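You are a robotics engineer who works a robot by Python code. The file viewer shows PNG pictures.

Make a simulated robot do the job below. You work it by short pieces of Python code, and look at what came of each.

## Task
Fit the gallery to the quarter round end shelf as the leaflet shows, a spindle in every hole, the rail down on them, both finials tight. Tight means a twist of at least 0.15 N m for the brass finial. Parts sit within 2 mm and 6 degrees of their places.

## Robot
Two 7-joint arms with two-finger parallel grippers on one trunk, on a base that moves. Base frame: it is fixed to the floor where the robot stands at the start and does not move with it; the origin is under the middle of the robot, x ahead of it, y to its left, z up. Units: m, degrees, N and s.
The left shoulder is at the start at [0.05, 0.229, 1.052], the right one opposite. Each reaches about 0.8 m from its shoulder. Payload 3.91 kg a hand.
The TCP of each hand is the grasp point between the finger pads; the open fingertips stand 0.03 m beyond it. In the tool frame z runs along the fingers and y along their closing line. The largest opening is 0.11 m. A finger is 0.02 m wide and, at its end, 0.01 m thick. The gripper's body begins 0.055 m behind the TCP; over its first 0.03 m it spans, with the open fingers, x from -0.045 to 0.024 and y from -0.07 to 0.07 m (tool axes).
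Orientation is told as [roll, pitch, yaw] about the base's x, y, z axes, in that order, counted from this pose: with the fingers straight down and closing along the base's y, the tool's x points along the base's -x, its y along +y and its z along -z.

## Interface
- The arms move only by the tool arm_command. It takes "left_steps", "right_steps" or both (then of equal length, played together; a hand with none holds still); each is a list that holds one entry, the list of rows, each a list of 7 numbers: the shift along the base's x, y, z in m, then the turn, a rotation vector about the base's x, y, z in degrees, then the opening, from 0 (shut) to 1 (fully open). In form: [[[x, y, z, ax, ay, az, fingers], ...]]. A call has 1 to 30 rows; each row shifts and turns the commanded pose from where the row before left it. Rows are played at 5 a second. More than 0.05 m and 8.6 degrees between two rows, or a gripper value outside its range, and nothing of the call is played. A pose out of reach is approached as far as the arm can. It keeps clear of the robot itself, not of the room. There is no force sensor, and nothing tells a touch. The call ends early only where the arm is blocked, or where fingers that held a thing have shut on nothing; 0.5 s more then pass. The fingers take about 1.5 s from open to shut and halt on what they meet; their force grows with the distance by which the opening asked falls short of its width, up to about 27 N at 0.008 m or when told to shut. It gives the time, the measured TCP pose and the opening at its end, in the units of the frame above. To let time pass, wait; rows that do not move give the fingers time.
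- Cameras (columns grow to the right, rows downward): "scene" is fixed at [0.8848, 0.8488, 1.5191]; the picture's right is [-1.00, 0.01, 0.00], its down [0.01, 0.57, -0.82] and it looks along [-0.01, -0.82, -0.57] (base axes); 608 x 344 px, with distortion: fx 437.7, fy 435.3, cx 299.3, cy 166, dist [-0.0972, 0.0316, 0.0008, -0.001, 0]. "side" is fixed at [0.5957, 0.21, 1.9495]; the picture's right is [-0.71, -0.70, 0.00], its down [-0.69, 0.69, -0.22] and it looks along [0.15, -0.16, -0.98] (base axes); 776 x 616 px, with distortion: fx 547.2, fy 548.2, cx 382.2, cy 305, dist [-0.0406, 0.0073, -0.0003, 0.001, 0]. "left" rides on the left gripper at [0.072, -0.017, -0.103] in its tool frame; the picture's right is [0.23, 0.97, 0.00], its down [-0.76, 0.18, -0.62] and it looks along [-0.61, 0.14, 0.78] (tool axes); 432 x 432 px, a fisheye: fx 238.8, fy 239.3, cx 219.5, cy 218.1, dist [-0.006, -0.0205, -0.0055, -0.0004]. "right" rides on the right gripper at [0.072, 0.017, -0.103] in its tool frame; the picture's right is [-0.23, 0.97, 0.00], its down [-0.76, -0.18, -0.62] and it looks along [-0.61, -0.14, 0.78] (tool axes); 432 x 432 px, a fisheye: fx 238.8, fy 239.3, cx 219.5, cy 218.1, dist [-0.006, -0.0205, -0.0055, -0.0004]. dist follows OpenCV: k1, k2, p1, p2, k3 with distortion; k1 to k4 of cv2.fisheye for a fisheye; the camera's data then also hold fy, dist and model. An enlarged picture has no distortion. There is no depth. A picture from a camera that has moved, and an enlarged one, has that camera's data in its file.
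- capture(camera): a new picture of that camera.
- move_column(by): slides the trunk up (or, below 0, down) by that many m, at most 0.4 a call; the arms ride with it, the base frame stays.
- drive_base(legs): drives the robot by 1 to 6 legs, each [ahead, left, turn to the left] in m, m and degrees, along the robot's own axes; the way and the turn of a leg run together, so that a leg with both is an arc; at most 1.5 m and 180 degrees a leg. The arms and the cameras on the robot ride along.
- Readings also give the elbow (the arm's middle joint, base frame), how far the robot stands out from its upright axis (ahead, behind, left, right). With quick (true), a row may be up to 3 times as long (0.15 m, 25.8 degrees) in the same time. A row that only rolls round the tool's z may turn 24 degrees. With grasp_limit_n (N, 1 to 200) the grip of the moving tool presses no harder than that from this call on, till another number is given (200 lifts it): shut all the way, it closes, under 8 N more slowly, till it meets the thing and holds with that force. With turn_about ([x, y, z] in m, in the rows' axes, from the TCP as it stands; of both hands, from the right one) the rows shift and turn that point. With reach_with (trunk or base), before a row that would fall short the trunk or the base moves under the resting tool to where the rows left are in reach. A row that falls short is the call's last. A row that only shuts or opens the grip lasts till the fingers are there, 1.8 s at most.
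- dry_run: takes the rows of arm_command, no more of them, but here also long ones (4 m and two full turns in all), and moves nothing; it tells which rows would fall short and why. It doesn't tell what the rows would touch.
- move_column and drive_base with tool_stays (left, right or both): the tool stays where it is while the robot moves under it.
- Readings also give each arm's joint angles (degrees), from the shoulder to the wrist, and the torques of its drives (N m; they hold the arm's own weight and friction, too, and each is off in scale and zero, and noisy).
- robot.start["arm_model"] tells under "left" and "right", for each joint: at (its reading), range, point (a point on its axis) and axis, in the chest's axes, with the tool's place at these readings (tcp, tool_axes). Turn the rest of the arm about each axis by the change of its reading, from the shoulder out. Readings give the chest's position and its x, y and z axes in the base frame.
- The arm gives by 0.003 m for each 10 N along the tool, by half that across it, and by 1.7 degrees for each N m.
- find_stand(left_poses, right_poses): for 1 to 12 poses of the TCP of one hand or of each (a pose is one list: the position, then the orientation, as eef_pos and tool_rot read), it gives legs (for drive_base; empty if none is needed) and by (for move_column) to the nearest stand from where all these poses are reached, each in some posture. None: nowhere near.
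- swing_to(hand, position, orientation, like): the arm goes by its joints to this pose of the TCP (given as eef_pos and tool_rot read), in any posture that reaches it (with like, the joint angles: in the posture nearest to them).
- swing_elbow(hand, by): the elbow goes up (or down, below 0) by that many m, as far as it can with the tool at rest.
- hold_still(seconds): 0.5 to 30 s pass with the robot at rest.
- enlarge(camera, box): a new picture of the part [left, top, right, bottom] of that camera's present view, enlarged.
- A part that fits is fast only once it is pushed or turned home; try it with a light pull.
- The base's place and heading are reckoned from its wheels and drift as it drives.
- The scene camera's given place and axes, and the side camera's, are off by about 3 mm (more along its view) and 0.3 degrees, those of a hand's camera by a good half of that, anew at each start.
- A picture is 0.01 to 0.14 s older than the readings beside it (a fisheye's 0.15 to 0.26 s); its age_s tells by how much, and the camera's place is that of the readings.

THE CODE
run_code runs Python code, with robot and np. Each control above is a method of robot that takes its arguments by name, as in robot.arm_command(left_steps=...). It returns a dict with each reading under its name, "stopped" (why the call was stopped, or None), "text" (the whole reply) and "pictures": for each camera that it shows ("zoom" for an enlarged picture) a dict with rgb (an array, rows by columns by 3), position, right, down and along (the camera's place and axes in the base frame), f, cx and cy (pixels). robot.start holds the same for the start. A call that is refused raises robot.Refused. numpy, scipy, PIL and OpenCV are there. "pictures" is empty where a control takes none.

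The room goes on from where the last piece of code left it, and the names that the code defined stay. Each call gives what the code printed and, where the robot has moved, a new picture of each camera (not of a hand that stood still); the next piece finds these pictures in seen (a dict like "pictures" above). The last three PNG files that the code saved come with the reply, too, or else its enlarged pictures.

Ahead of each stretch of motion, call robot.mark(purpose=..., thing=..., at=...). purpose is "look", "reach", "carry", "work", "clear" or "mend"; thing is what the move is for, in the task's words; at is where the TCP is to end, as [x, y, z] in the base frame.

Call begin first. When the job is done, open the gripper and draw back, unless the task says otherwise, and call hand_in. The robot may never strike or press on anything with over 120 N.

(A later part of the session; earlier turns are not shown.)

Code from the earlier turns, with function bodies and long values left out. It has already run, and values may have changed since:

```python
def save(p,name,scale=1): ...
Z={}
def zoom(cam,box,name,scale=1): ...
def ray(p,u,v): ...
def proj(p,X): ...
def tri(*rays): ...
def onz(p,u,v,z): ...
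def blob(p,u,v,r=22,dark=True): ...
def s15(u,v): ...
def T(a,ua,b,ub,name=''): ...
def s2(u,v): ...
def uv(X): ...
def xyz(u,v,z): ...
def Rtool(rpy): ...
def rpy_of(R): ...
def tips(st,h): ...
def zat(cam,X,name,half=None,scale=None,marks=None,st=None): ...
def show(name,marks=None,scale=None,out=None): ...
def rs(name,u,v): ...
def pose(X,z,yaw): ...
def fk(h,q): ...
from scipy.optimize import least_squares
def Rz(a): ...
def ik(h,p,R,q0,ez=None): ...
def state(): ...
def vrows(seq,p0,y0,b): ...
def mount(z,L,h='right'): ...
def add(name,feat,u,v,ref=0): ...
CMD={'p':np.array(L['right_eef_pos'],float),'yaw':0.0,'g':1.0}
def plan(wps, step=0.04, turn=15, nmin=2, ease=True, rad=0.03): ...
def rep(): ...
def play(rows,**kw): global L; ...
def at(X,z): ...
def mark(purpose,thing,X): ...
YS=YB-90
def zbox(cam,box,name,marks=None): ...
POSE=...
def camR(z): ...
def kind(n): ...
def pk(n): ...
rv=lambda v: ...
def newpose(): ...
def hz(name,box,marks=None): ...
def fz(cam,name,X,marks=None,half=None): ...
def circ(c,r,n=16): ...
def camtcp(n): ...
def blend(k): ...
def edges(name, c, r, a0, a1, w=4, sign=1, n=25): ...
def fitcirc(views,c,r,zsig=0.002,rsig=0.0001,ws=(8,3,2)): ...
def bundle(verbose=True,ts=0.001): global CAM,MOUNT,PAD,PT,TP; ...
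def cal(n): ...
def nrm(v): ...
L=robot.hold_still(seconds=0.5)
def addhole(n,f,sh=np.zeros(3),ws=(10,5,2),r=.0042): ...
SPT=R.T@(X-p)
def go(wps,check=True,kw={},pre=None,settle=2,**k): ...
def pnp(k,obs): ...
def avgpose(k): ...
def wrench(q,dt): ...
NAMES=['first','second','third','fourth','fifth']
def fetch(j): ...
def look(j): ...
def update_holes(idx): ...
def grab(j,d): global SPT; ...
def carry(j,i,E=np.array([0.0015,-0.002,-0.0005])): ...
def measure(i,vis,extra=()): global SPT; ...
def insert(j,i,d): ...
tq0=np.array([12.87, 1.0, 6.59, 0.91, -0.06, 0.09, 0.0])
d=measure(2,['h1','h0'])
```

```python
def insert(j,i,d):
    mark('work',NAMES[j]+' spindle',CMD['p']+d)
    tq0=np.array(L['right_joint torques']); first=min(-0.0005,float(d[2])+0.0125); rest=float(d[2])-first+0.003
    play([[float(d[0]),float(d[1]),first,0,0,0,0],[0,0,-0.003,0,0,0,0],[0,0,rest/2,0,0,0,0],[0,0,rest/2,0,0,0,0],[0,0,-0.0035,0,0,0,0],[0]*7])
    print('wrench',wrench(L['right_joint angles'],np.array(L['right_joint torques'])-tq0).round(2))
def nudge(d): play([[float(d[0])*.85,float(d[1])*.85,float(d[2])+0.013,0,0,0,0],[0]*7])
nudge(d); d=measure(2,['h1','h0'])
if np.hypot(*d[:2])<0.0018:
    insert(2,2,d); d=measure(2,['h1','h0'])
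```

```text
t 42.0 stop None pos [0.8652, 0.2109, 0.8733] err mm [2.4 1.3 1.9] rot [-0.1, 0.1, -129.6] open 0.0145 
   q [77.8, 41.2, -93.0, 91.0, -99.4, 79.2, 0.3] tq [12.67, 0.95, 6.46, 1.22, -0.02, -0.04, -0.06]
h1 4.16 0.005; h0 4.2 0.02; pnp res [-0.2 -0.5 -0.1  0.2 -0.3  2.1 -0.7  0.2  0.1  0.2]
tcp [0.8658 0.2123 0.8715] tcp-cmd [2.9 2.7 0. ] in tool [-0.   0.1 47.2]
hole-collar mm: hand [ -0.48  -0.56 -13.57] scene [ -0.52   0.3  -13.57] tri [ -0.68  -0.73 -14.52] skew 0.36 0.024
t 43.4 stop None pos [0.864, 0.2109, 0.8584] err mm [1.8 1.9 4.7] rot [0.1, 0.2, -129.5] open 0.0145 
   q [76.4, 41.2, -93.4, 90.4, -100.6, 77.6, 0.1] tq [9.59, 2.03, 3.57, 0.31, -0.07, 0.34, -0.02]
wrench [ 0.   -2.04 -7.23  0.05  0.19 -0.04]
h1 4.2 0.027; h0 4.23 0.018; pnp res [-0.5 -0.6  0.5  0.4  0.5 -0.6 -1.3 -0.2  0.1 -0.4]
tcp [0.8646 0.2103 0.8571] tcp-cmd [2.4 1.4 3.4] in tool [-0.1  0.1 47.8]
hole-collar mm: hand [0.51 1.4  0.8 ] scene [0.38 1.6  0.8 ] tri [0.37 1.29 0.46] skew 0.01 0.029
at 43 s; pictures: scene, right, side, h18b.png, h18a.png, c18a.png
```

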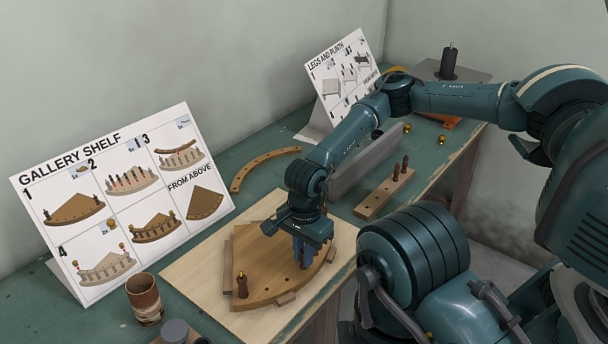

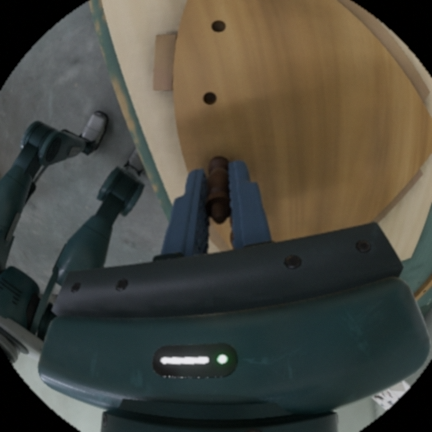

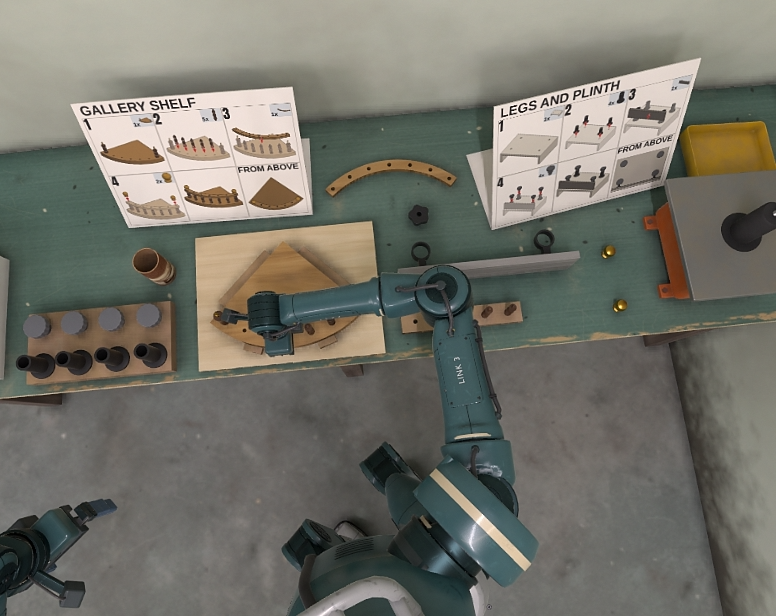

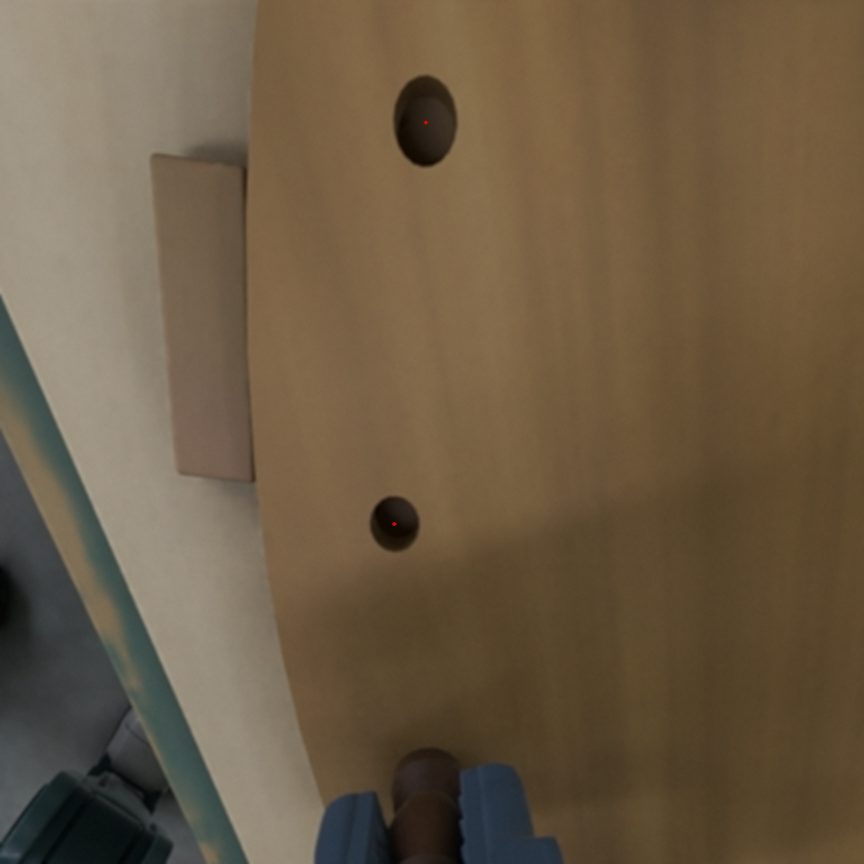

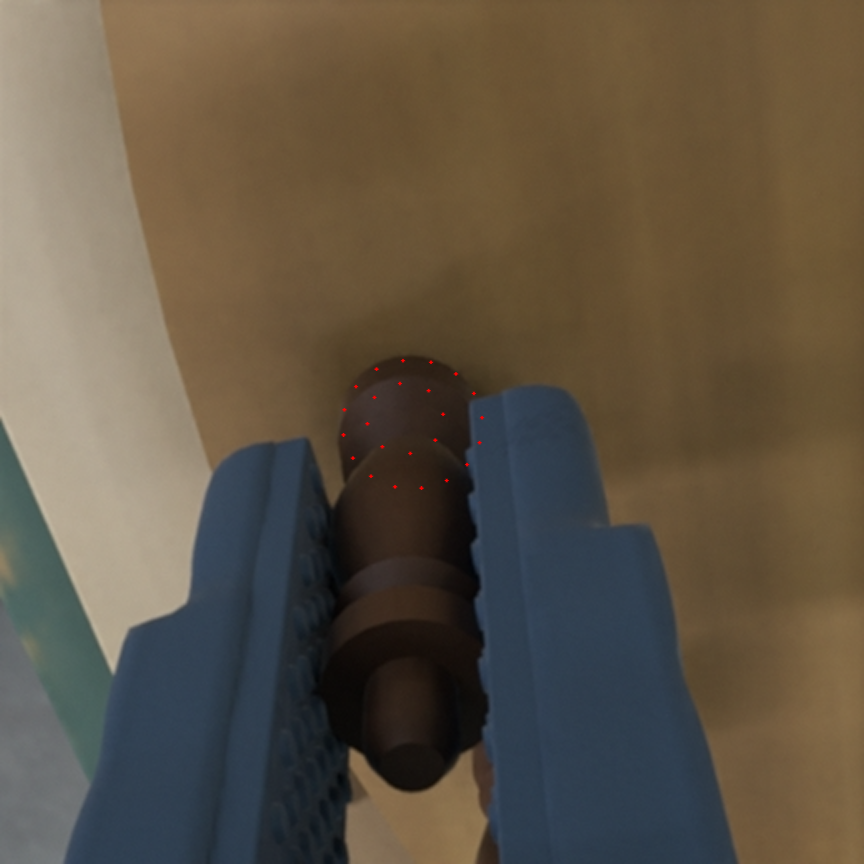

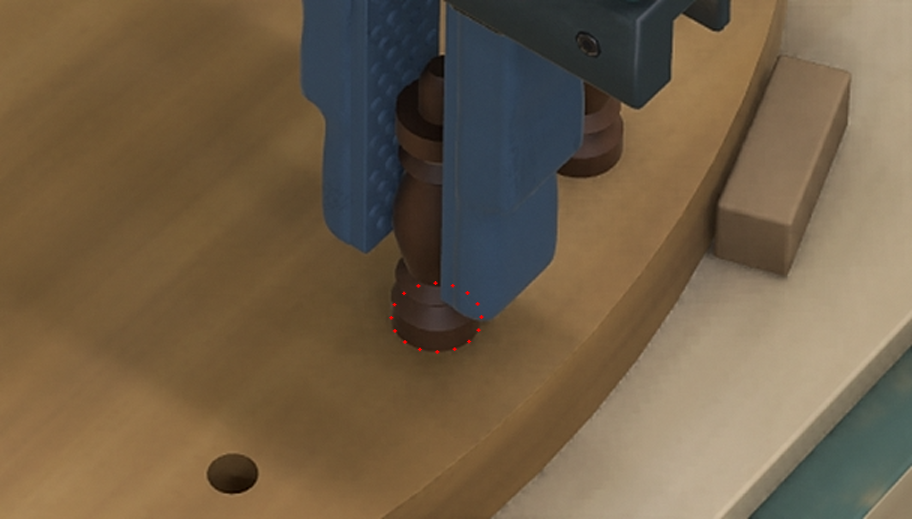

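```python
d=fetch(3)
update_holes([1,0])
fz('scene','chk',at(PT['h2'],.83),half=50,marks=[at(PT[f],z) for f in('h3','h2') for z in(.8097,.8597,.8697)]+[PT['h1']])
```

```text
t 44.0 stop None pos [0.8631, 0.209, 0.8548] err mm [0.9 0.  1.1] rot [0.1, 0.2, -129.5] open 0.0318 
   q [76.0, 41.4, -93.6, 90.6, -100.9, 77.2, 0.2] tq [13.6, -0.1, 6.66, 0.83, 0.0, 0.08, 0.06]
t 47.6 stop None pos [0.6042, -0.1175, 0.8462] err mm [ 1.6 -1.3  1.7] rot [0.0, 0.2, -129.4] open 0.0318 
   q [76.6, 108.5, -107.8, 110.9, -97.3, 59.9, -47.0] tq [1.83, 3.3, 5.74, 0.43, 0.0, 0.09, 0.01]
spindle in tool [-1.01 -1.81 47.76] vs map [ -1.6  -0.7 -50.1] 0.022
h1 moved [-0.29 -0.28  0.  ] 0.032
h0 moved [-0.3  -0.09  0.  ] 0.002
at 48 s; pictures: scene, right, side, h19a.png, tmp.png, chk.png
```

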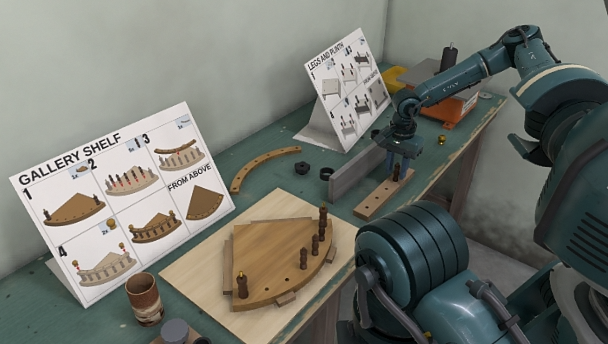

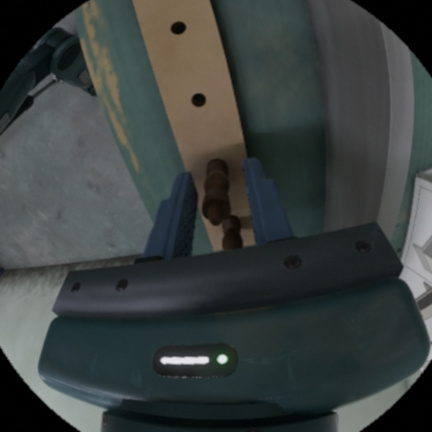

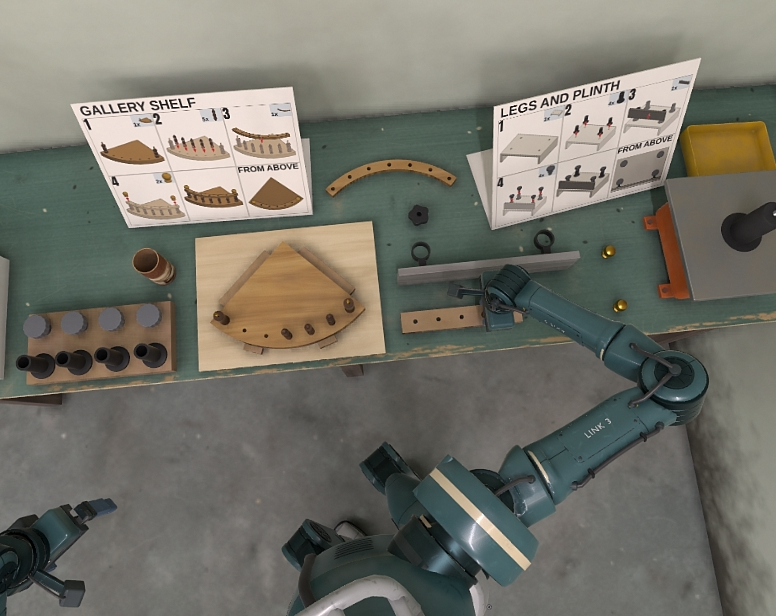

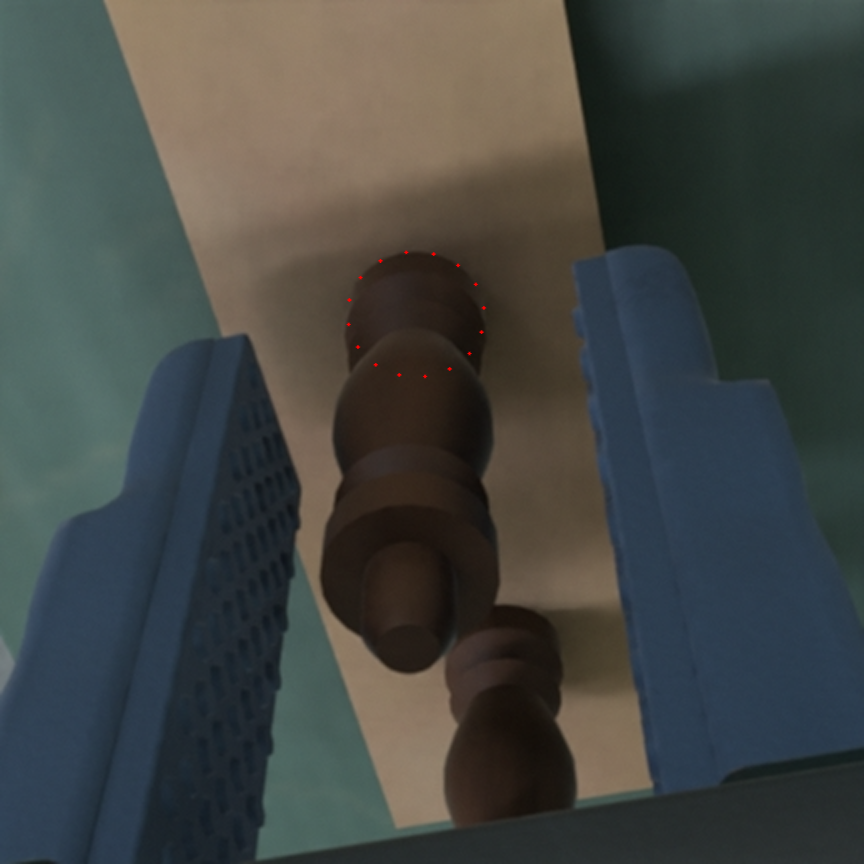

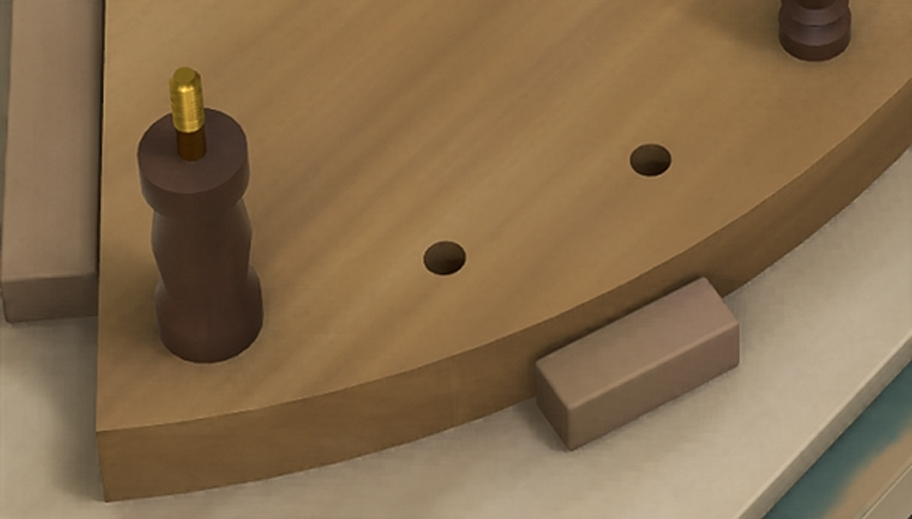

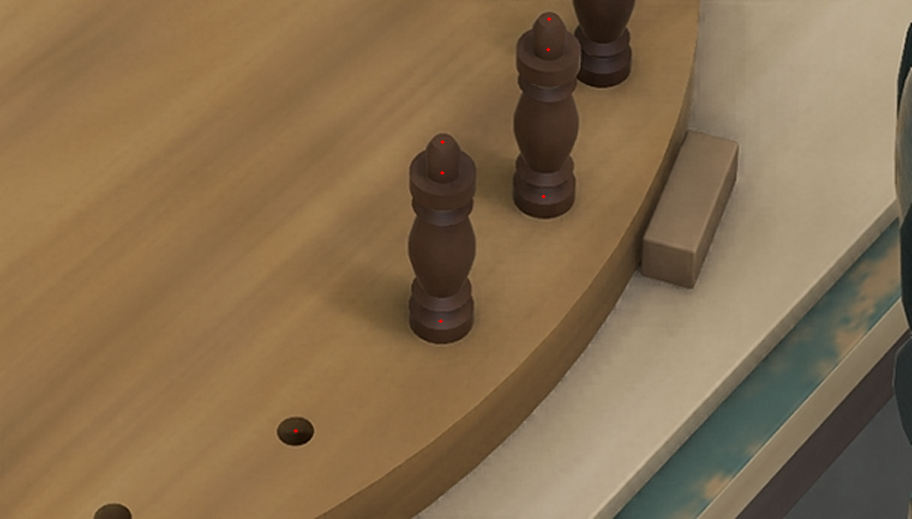

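```python
def carry(j,i,E,hov=0.02):
    h=PT['h%d'%i]; p0=CMD['p'].copy(); R=Rtool([0,0,YS]); t=h-R@SPT
    mark('carry',NAMES[j]+' spindle',t)
    go([(at(p0,0.955),YS,0),(at(t,0.955)-E,YS,0),(t+[0,0,hov]-E,YS,0)],pre=[[0,0,0.005,0,0,0,0.],[0,0,0.01,0,0,0,0.]],rad=0.035)
def measure(i,vis,own=False):
    k=newpose(); a,b,c='h%da'%k,'h%db'%k,'c%da'%k; h=PT['h%d'%i]; key='h%d'%k
    hz(b,[155,20,325,190]); hz(a,[160,110,285,235]); avgpose(k); cal(a);cal(b)
    obs=[]
    for f in vis:
        cc,r_,e=fitcirc([(b,0,345)],PT[f],.0042,zsig=1e-6,rsig=1e-4,ws=(7,4,2)); obs.append((b,PT[f],proj(Z[b],cc))); print(f,round(r_*1000,2),round(e,3),end='; ')
    if own:
        cc,r_,e=fitcirc([(a,-150,-30)],h,.00422,zsig=1e-6,rsig=1e-5,ws=(8,4,2)); obs.append((a,h,proj(Z[a],cc))); print('own',round(e,3),end='; ')
    p0,R_=POSE[key][0],Rtool(POSE[key][1])
    fz('scene',c,at(h,.825),half=40)
    cs,r,e2=fitcirc([(c,135,175),(c,10,45)],p0+R_@SPT-[0,0,.0007],.00775,zsig=1e-6,rsig=2e-5,ws=(8,4,2)); qs=proj(Z[c],cs)
    def f(x):
        p=p0+x[:3];R=rv(x[3:6])@R_; r=[]
        for n,X,q in obs:
            z=Z[n]; cc=(R@MOUNT[1]).T@(X-p-R@MOUNT[0]); r+=[(z['f']*cc[0]/cc[2]+z['cx']-q[0])/.4,(z['f']*cc[1]/cc[2]+z['cy']-q[1])/.4]
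        S=SPT+x[6]*nrm(SPT-MOUNT[0])
        return np.r_[r,(proj(Z[c],p+R@S)-qs)/.4,x[:3]/.001,x[3:6]/np.radians(.08),x[6]/.0006]
    s=least_squares(f,np.zeros(7),x_scale=1e-3); x=s.x; p,R=p0+x[:3],rv(x[3:6])@R_; TP[key]=(p,R); cal(a);cal(b)
    X=p+R@(SPT+x[6]*nrm(SPT-MOUNT[0]))
    print('res',s.fun.round(1),round(e2,3)); print('tcp',p,'tcp-cmd',((p-CMD['p'])*1000).round(1),'hole-collar mm',((h-X)*1000).round(2))
    show(b,[PT[f] for f in vis] or None); show(a,np.r_[circ(X,r),circ(h,.0042,8)]); show(c,circ(X,r))
    return h-X
grab(3,d); carry(3,1,E=np.array([0.0015,0,-0.0005]),hov=0.019)
d=measure(1,['h0'],own=True)
```

```text
t 48.5 stop None pos [0.6035, -0.1183, 0.8445] err mm [ 2.9 -2.4  0. ] rot [0.0, 0.2, -129.4] open 0.0142 
   q [76.5, 108.7, -107.8, 111.1, -97.3, 59.8, -47.0] tq [1.31, 2.69, 5.72, 0.02, 0.03, 0.04, -0.04]
SPT [ 0.0715  0.1524 46.7509] 0.021343591327683924
t 53.0 stop None pos [0.9007, 0.2427, 0.8771] err mm [ 2.9 -1.8  1.1] rot [0.0, -0.1, -129.5] open 0.0142 
   q [77.6, 32.8, -90.4, 80.7, -99.2, 81.3, -2.0] tq [14.81, 0.96, 6.64, 0.9, 0.04, 0.08, 0.05]
h0 4.13 0.003; own 0.004; res [ 0.7 -0.7  0.   0.2 -0.7 -0.2 -0.6 -0.6 -1.3 -0.1 -0.1 -0.3  1.9] 0.028
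tcp [0.9004 0.2418 0.8752] tcp-cmd [ 2.7 -2.8 -0.7] hole-collar mm [ -0.76   3.1  -17.77]
at 53 s; pictures: scene, right, side, h21b.png, h21a.png, c21a.png
```

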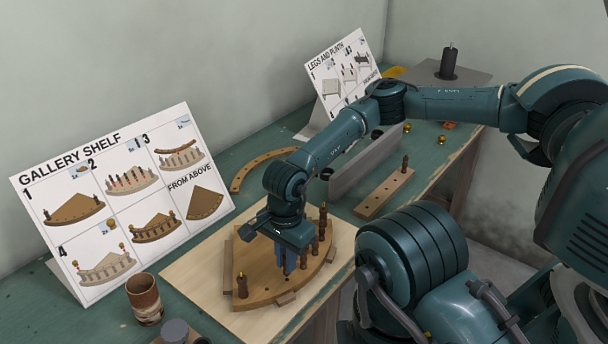

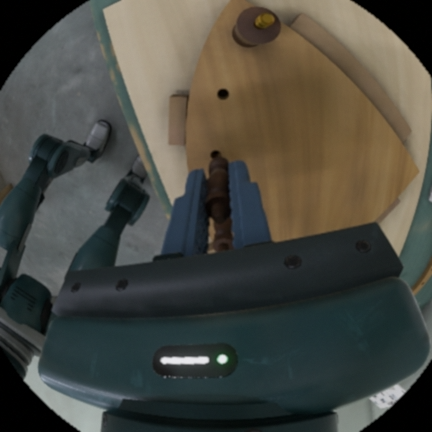

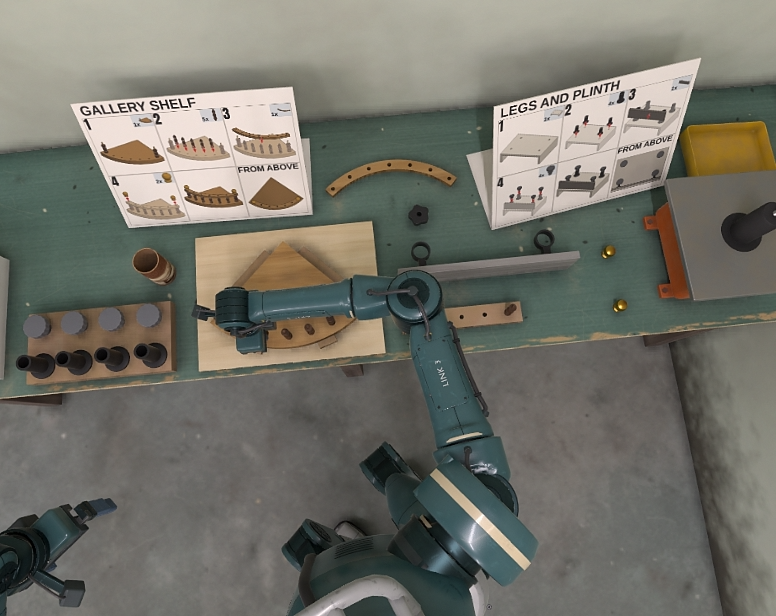

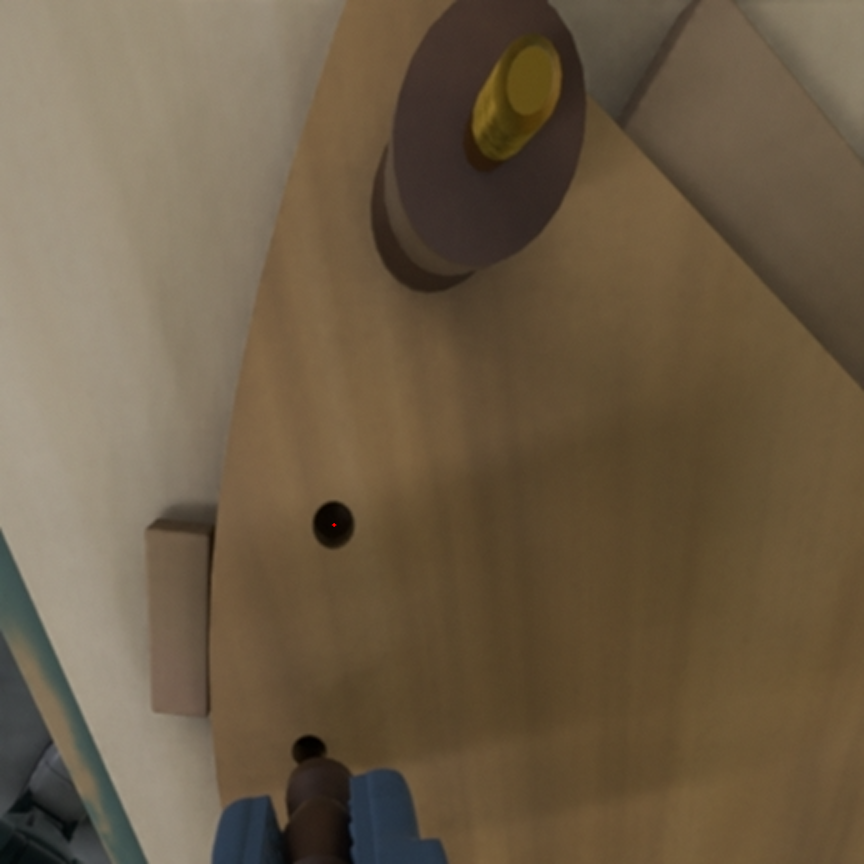

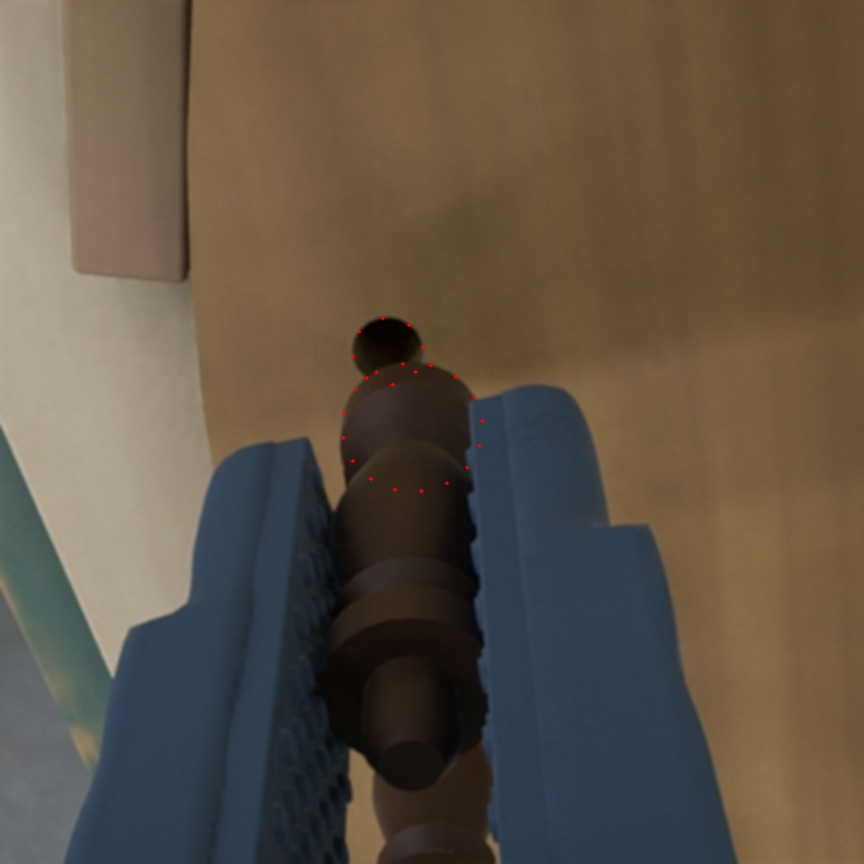

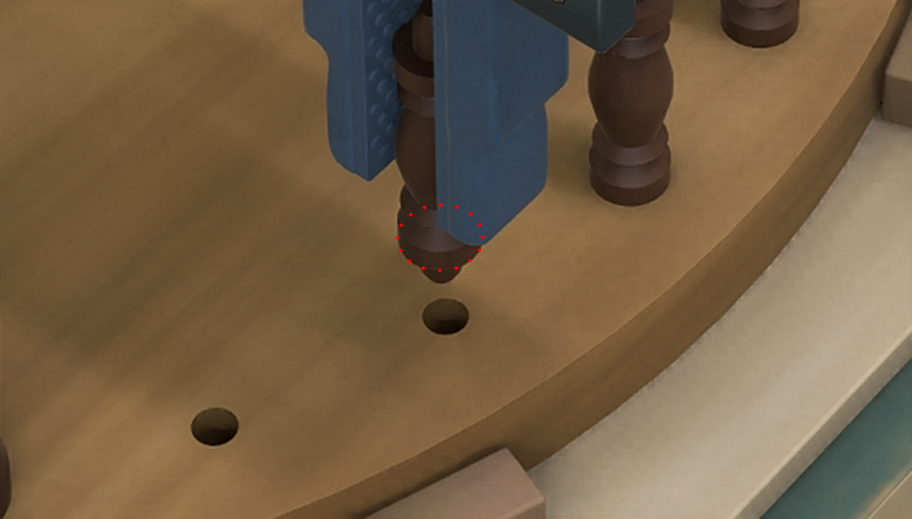

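```python
def nudge(d): play([[float(d[0])*.8,float(d[1])*.8,float(d[2])+0.013,0,0,0,0],[0]*7,[0]*7])
nudge(d); d=measure(1,['h0'])
if np.hypot(*d[:2])<0.0018:
    insert(3,1,d); d=measure(1,['h0'])
```

```text
t 53.7 stop None pos [0.8997, 0.2456, 0.8715] err mm [ 2.6 -1.4  0.3] rot [0.0, -0.1, -129.5] open 0.0142 
   q [77.2, 32.5, -90.6, 80.5, -99.5, 80.9, -1.7] tq [14.42, 0.52, 6.47, 0.93, 0.0, 0.02, -0.05]
h0 4.14 0.032; res [ 0.3  0.2 -0.  -0.3  0.1 -0.5 -1.4 -0.1 -0.  -0.1  0.6] 0.029
tcp [0.8991 0.2444 0.8703] tcp-cmd [ 2.  -2.6 -0.9] hole-collar mm [  0.33   0.27 -13.49]
t 55.0 stop None pos [0.8991, 0.2466, 0.8578] err mm [ 1.6 -0.7  3.6] rot [0.3, 0.0, -129.5] open 0.0142 
   q [75.9, 31.8, -91.2, 79.4, -100.6, 79.4, -1.8] tq [10.98, -1.07, 4.53, 1.0, 0.48, -0.33, 0.0]
wrench [ 2.03  3.53 -7.87 -0.1   0.51 -0.05]
h0 4.16 0.034; res [ 0.5 -0.3 -0.4 -0.1  0.4 -0.5 -0.9 -0.  -0.  -0.2  1. ] 0.033
tcp [0.8992 0.2452 0.8568] tcp-cmd [ 1.7 -2.1  2.6] hole-collar mm [ 0.09 -0.32  0.2 ]
at 55 s; pictures: scene, right, side, h23b.png, h23a.png, c23a.png
```

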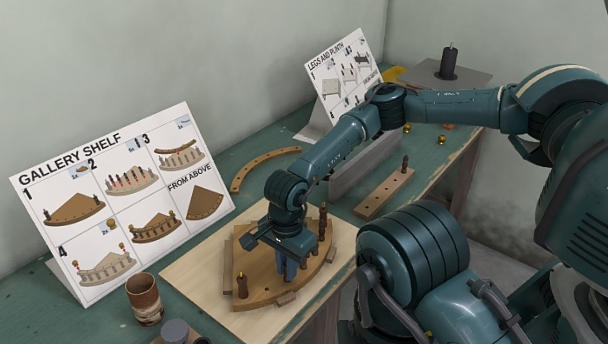

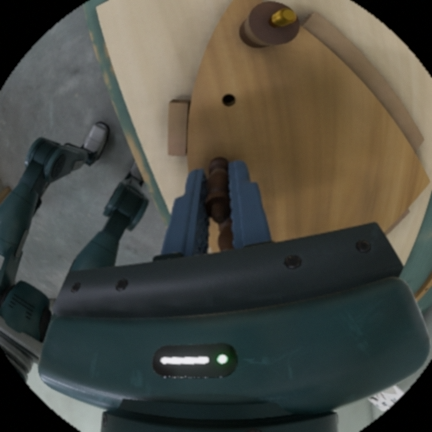

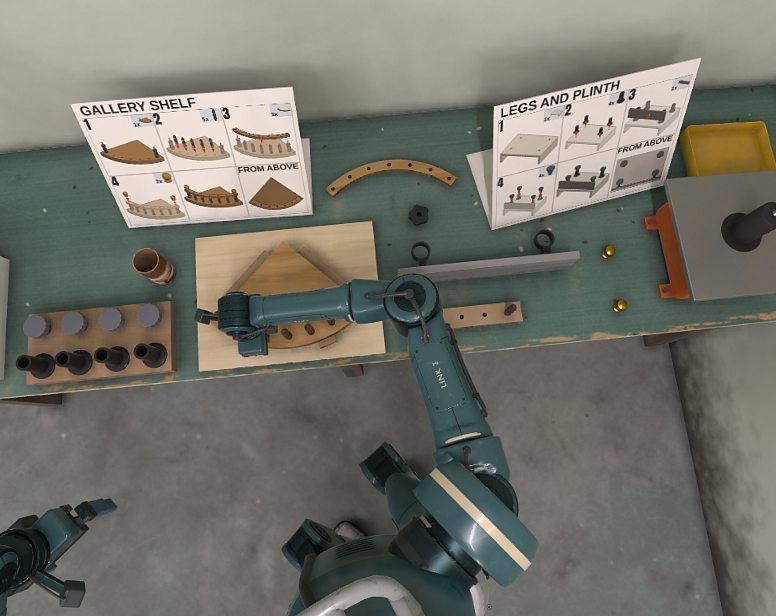

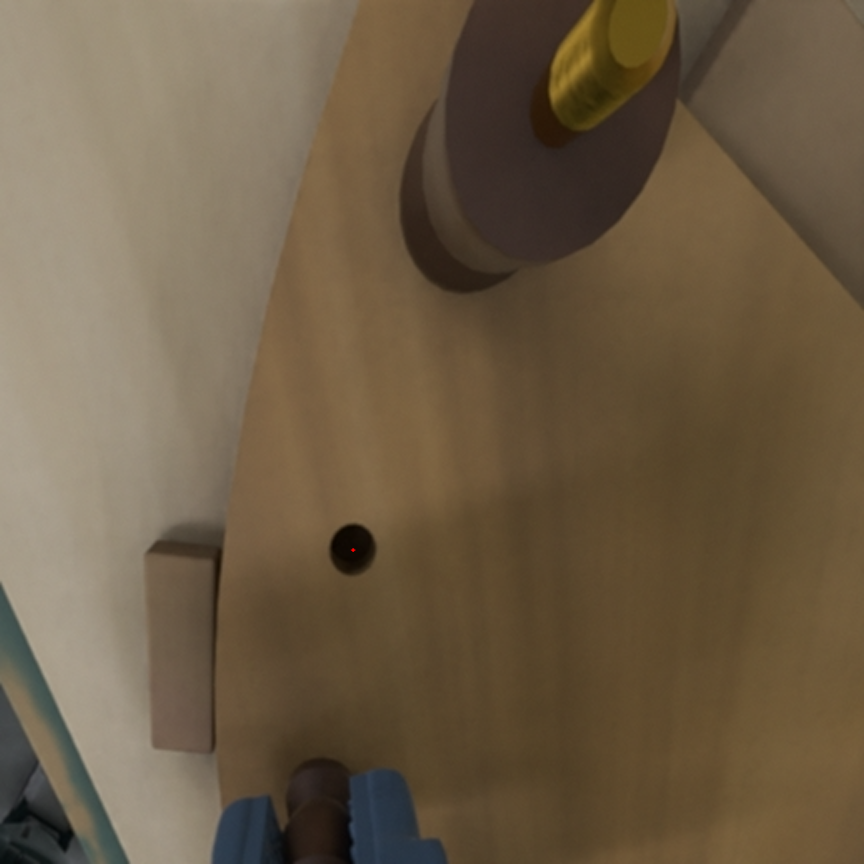

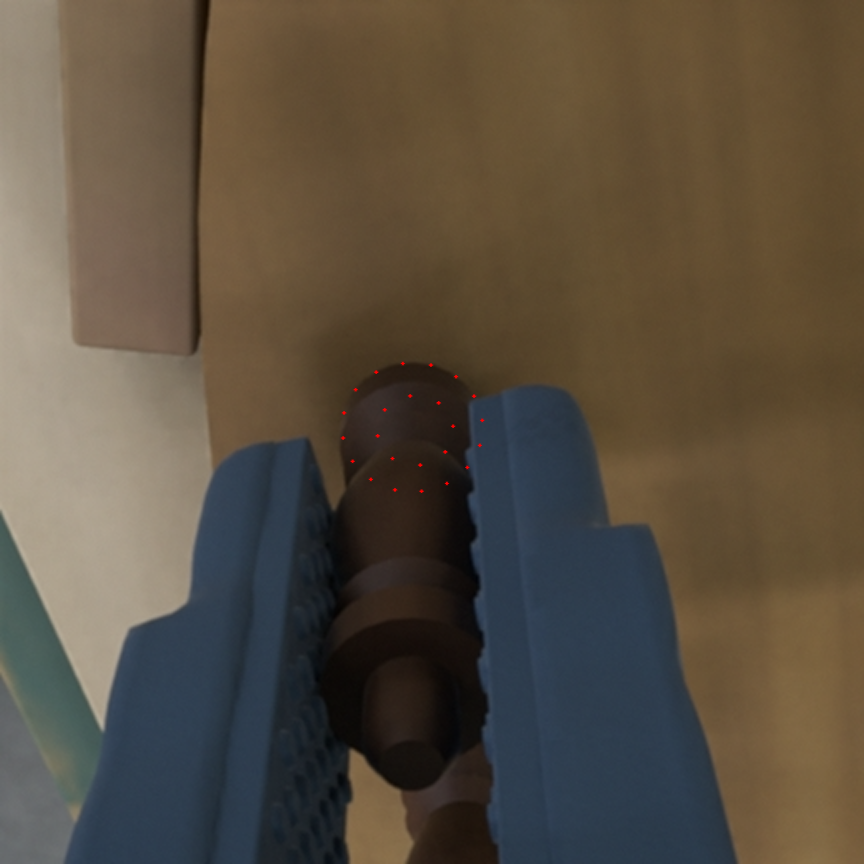

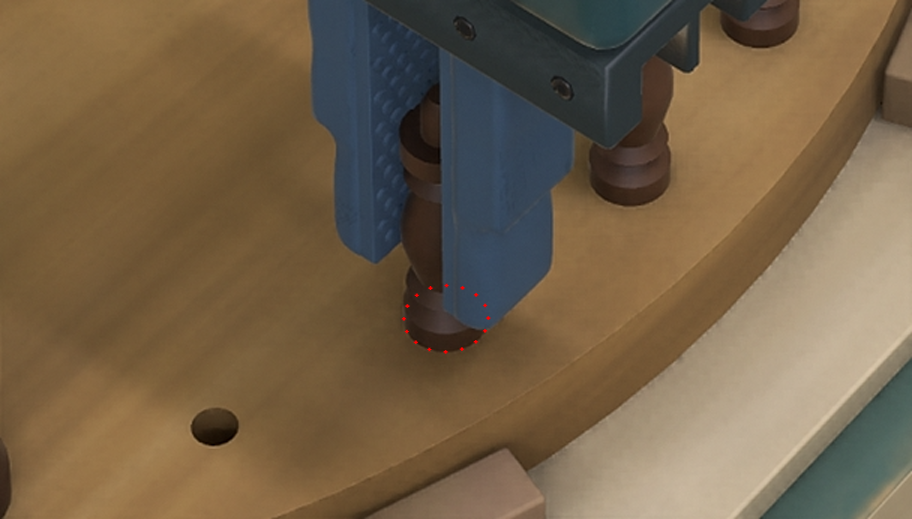

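```python
PT['s4']=PT['s4']+[-0.0015,0.0005,0]
d=fetch(4)
update_holes([0])
```

```text
t 55.6 stop None pos [0.8985, 0.2465, 0.8547] err mm [ 1.  -0.8  0.5] rot [0.3, 0.0, -129.4] open 0.0316 
   q [75.6, 31.8, -91.4, 79.6, -100.9, 79.1, -1.4] tq [14.14, -0.19, 6.31, 0.52, -0.03, 0.0, -0.07]
t 60.0 stop None pos [0.5694, -0.1538, 0.8458] err mm [0.1 0.5 1.3] rot [0.1, -0.1, -129.6] open 0.0316 
   q [77.4, 113.8, -109.2, 107.4, -94.7, 59.1, -56.5] tq [0.0, 3.23, 5.89, 0.28, -0.04, 0.13, 0.03]
spindle in tool [-1.7   1.14 48.15] vs map [ -0.4  -1.6 -50.1] 0.022
h0 moved [-0.02 -0.1   0.  ] 0.025
at 60 s; pictures: scene, right, side, h24a.png, tmp.png
```

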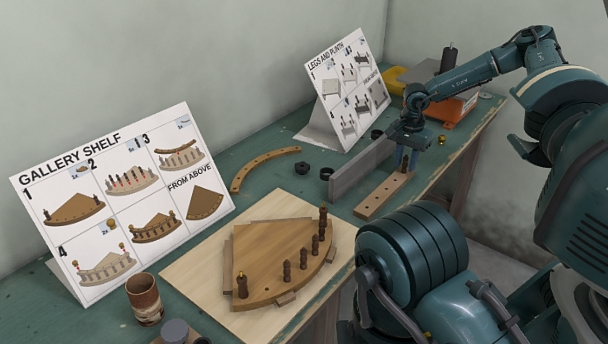

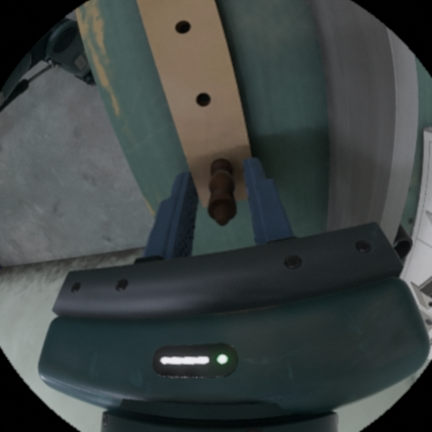

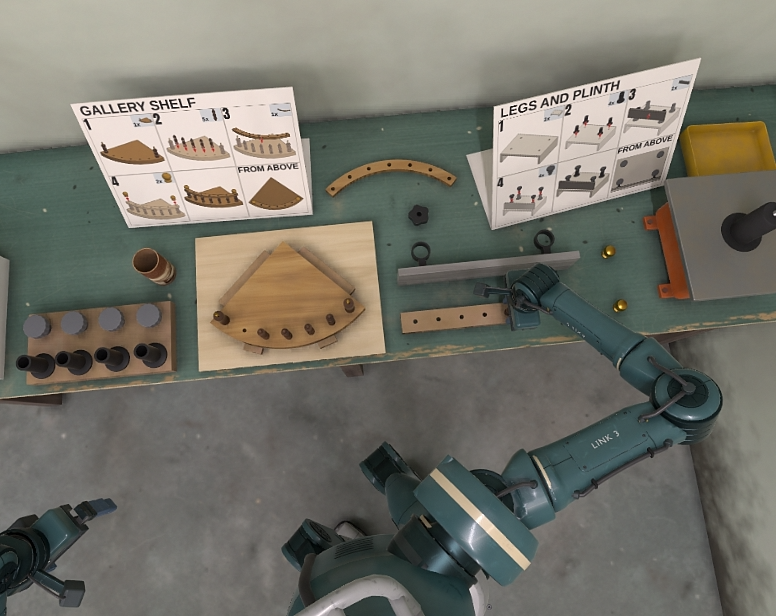

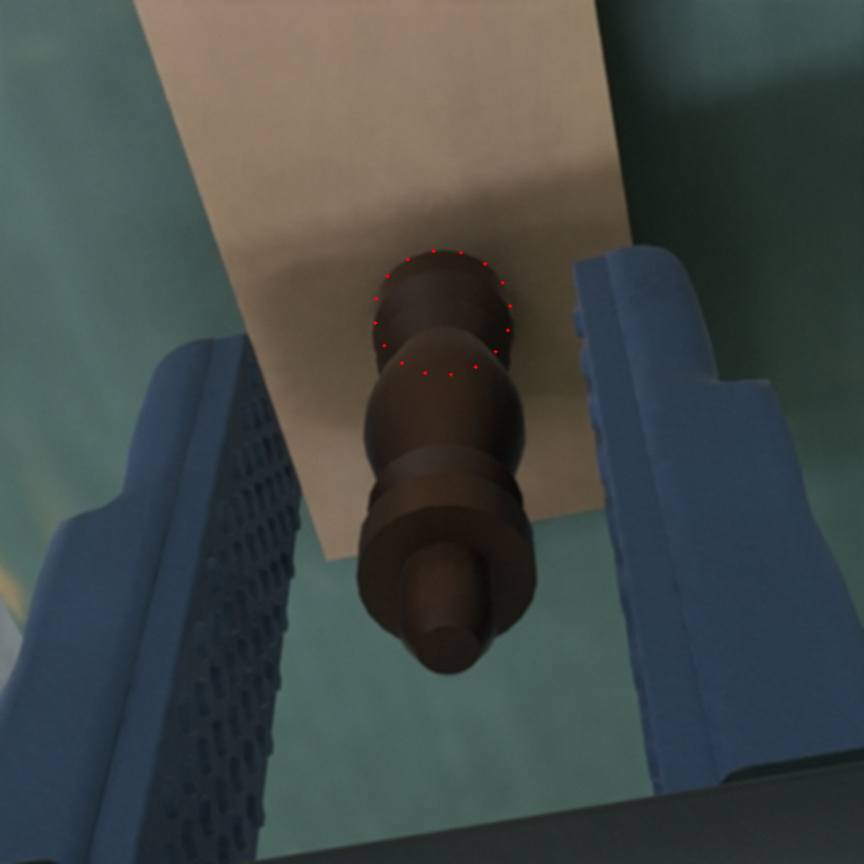

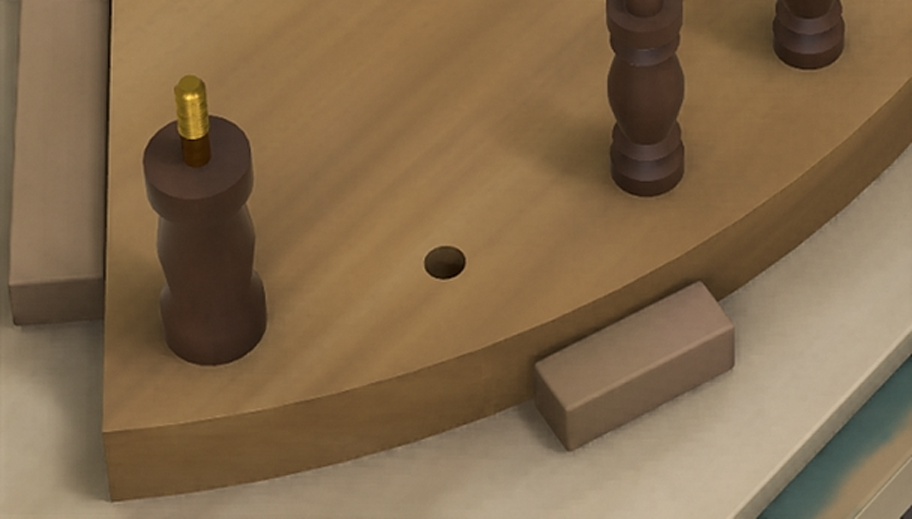

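```python
grab(4,d); carry(4,0,E=np.array([0.002,-0.001,-0.0007]),hov=0.020)
d=measure(0,[],own=True)
```

```text
t 60.8 stop None pos [0.5701, -0.1573, 0.846] err mm [ 1.  -0.9  1.5] rot [0.1, -0.1, -129.6] open 0.0144 
   q [77.4, 113.8, -109.1, 106.9, -94.4, 59.1, -57.0] tq [0.32, 2.12, 5.9, 0.37, -0.01, 0.03, 0.02]
SPT [ 0.0948  0.0141 47.9848] 0.015557138639456063
t 65.8 stop None pos [0.9396, 0.266, 0.8781] err mm [ 1.1 -4.  -0.3] rot [0.2, -0.1, -129.6] open 0.0144 
   q [77.4, 23.7, -88.4, 66.4, -99.4, 82.3, -7.2] tq [15.95, -0.08, 6.02, 0.28, 0.08, 0.04, -0.05]
own 0.003; res [-0.  -1.2 -1.   0.9  0.4  0.4 -0.   0.2 -0.3 -0.   0.3] 0.026
tcp [0.9398 0.267  0.8776] tcp-cmd [ 1.3 -3.  -0.7] hole-collar mm [  0.63   2.16 -19.79]
at 66 s; pictures: scene, right, side, h26b.png, h26a.png, c26a.png
```

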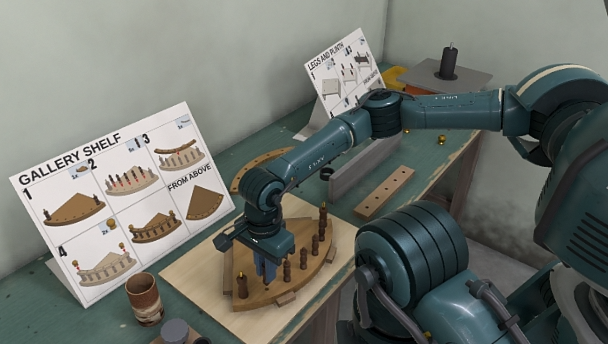

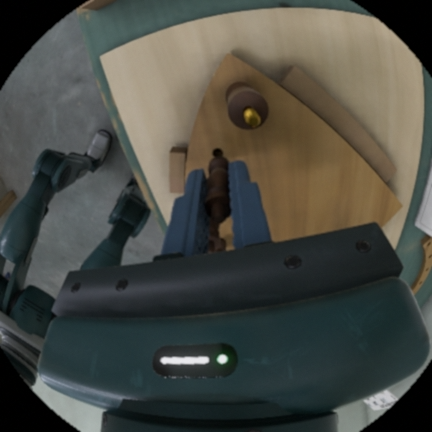

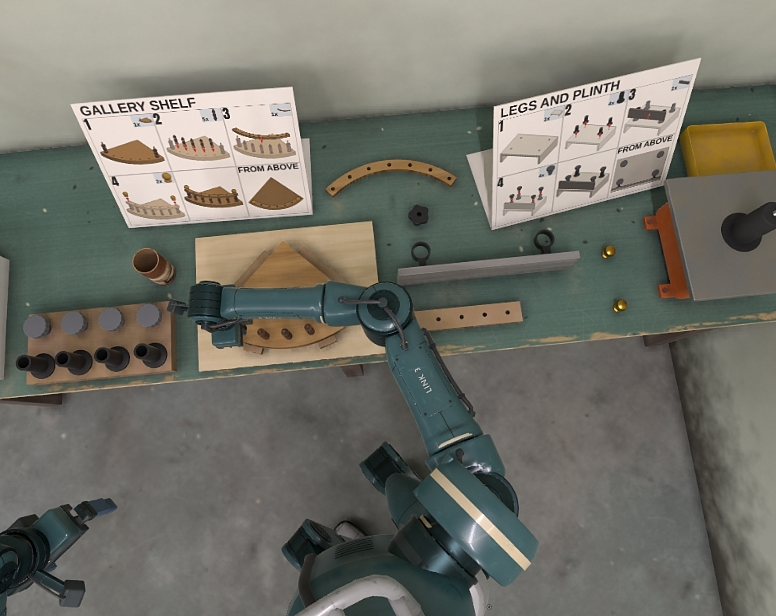

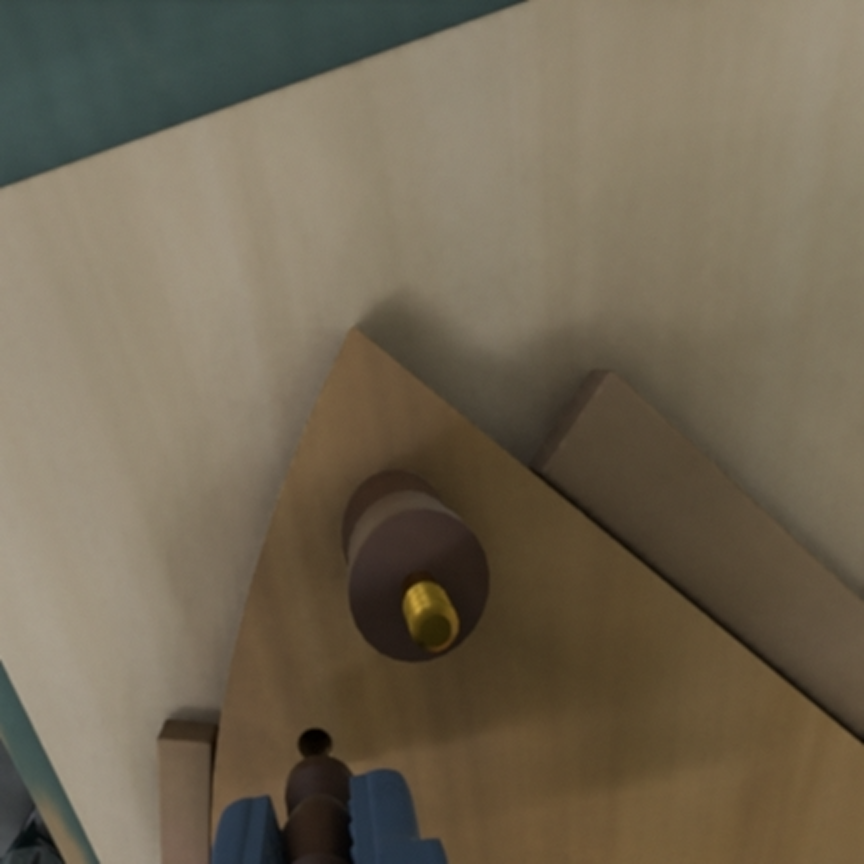

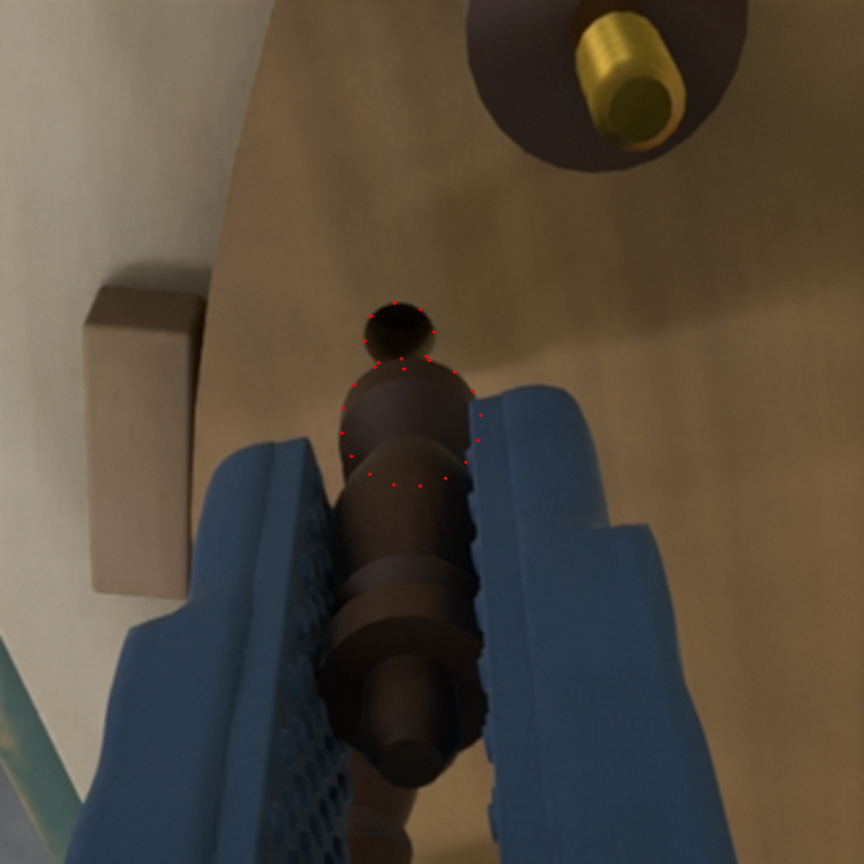

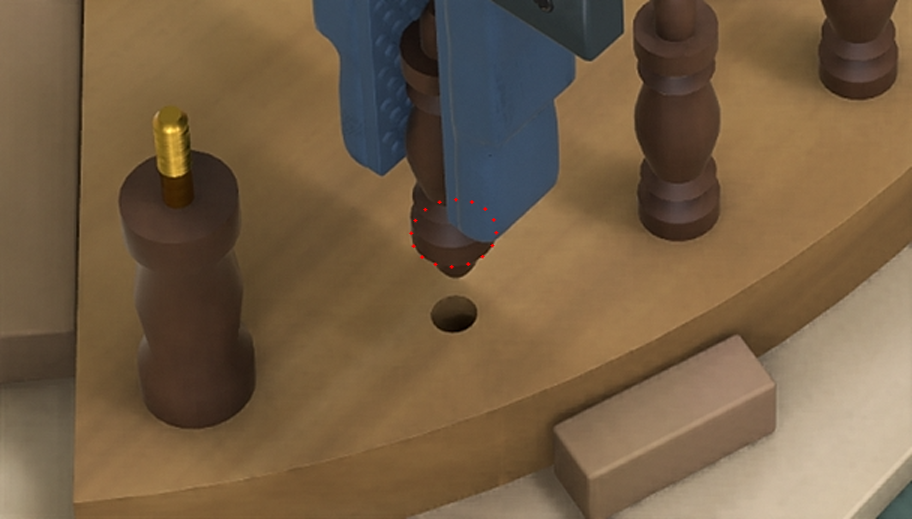

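```python
play([[float(d[0])*.8,float(d[1])*.8,float(d[2])+0.015,0,0,0,0],[0]*7,[0]*7]); d=measure(0,[],own=True)
if np.hypot(*d[:2])<0.0015:
    insert(4,0,d); d=measure(0,[])
```

```text
t 66.5 stop None pos [0.9402, 0.2698, 0.8743] err mm [ 1.2 -1.9  0.7] rot [0.1, -0.1, -129.6] open 0.0144 
   q [77.1, 23.1, -88.5, 65.8, -99.5, 82.0, -7.2] tq [16.65, -0.15, 5.84, 0.95, -0.02, 0.02, -0.03]
own 0.001; res [ 0.2  0.9  0.6 -0.8 -0.6 -0.2 -1.  -0.2  0.2 -0.   0.5] 0.028
tcp [0.9399 0.2694 0.8733] tcp-cmd [ 0.9 -2.4 -0.3] hole-collar mm [  0.68  -0.16 -15.33]
t 67.8 stop None pos [0.9404, 0.2695, 0.8565] err mm [ 0.7 -2.1  1.7] rot [0.2, -0.1, -129.5] open 0.0144 
   q [75.7, 22.3, -89.1, 64.1, -100.2, 80.4, -8.0] tq [14.15, -0.04, 5.22, 1.22, 0.06, -0.44, -0.11]
wrench [-2.72 -0.8  -4.25  0.54 -0.79  0.08]
res [ 0.  -0.   0.1  0.3 -0.2  0.  -0.   0.   0.1] 0.032
tcp [0.9405 0.2694 0.8572] tcp-cmd [ 0.8 -2.2  2.5] hole-collar mm [-0.03 -0.14  0.47]
at 68 s; pictures: scene, right, side, h28b.png, h28a.png, c28a.png
```

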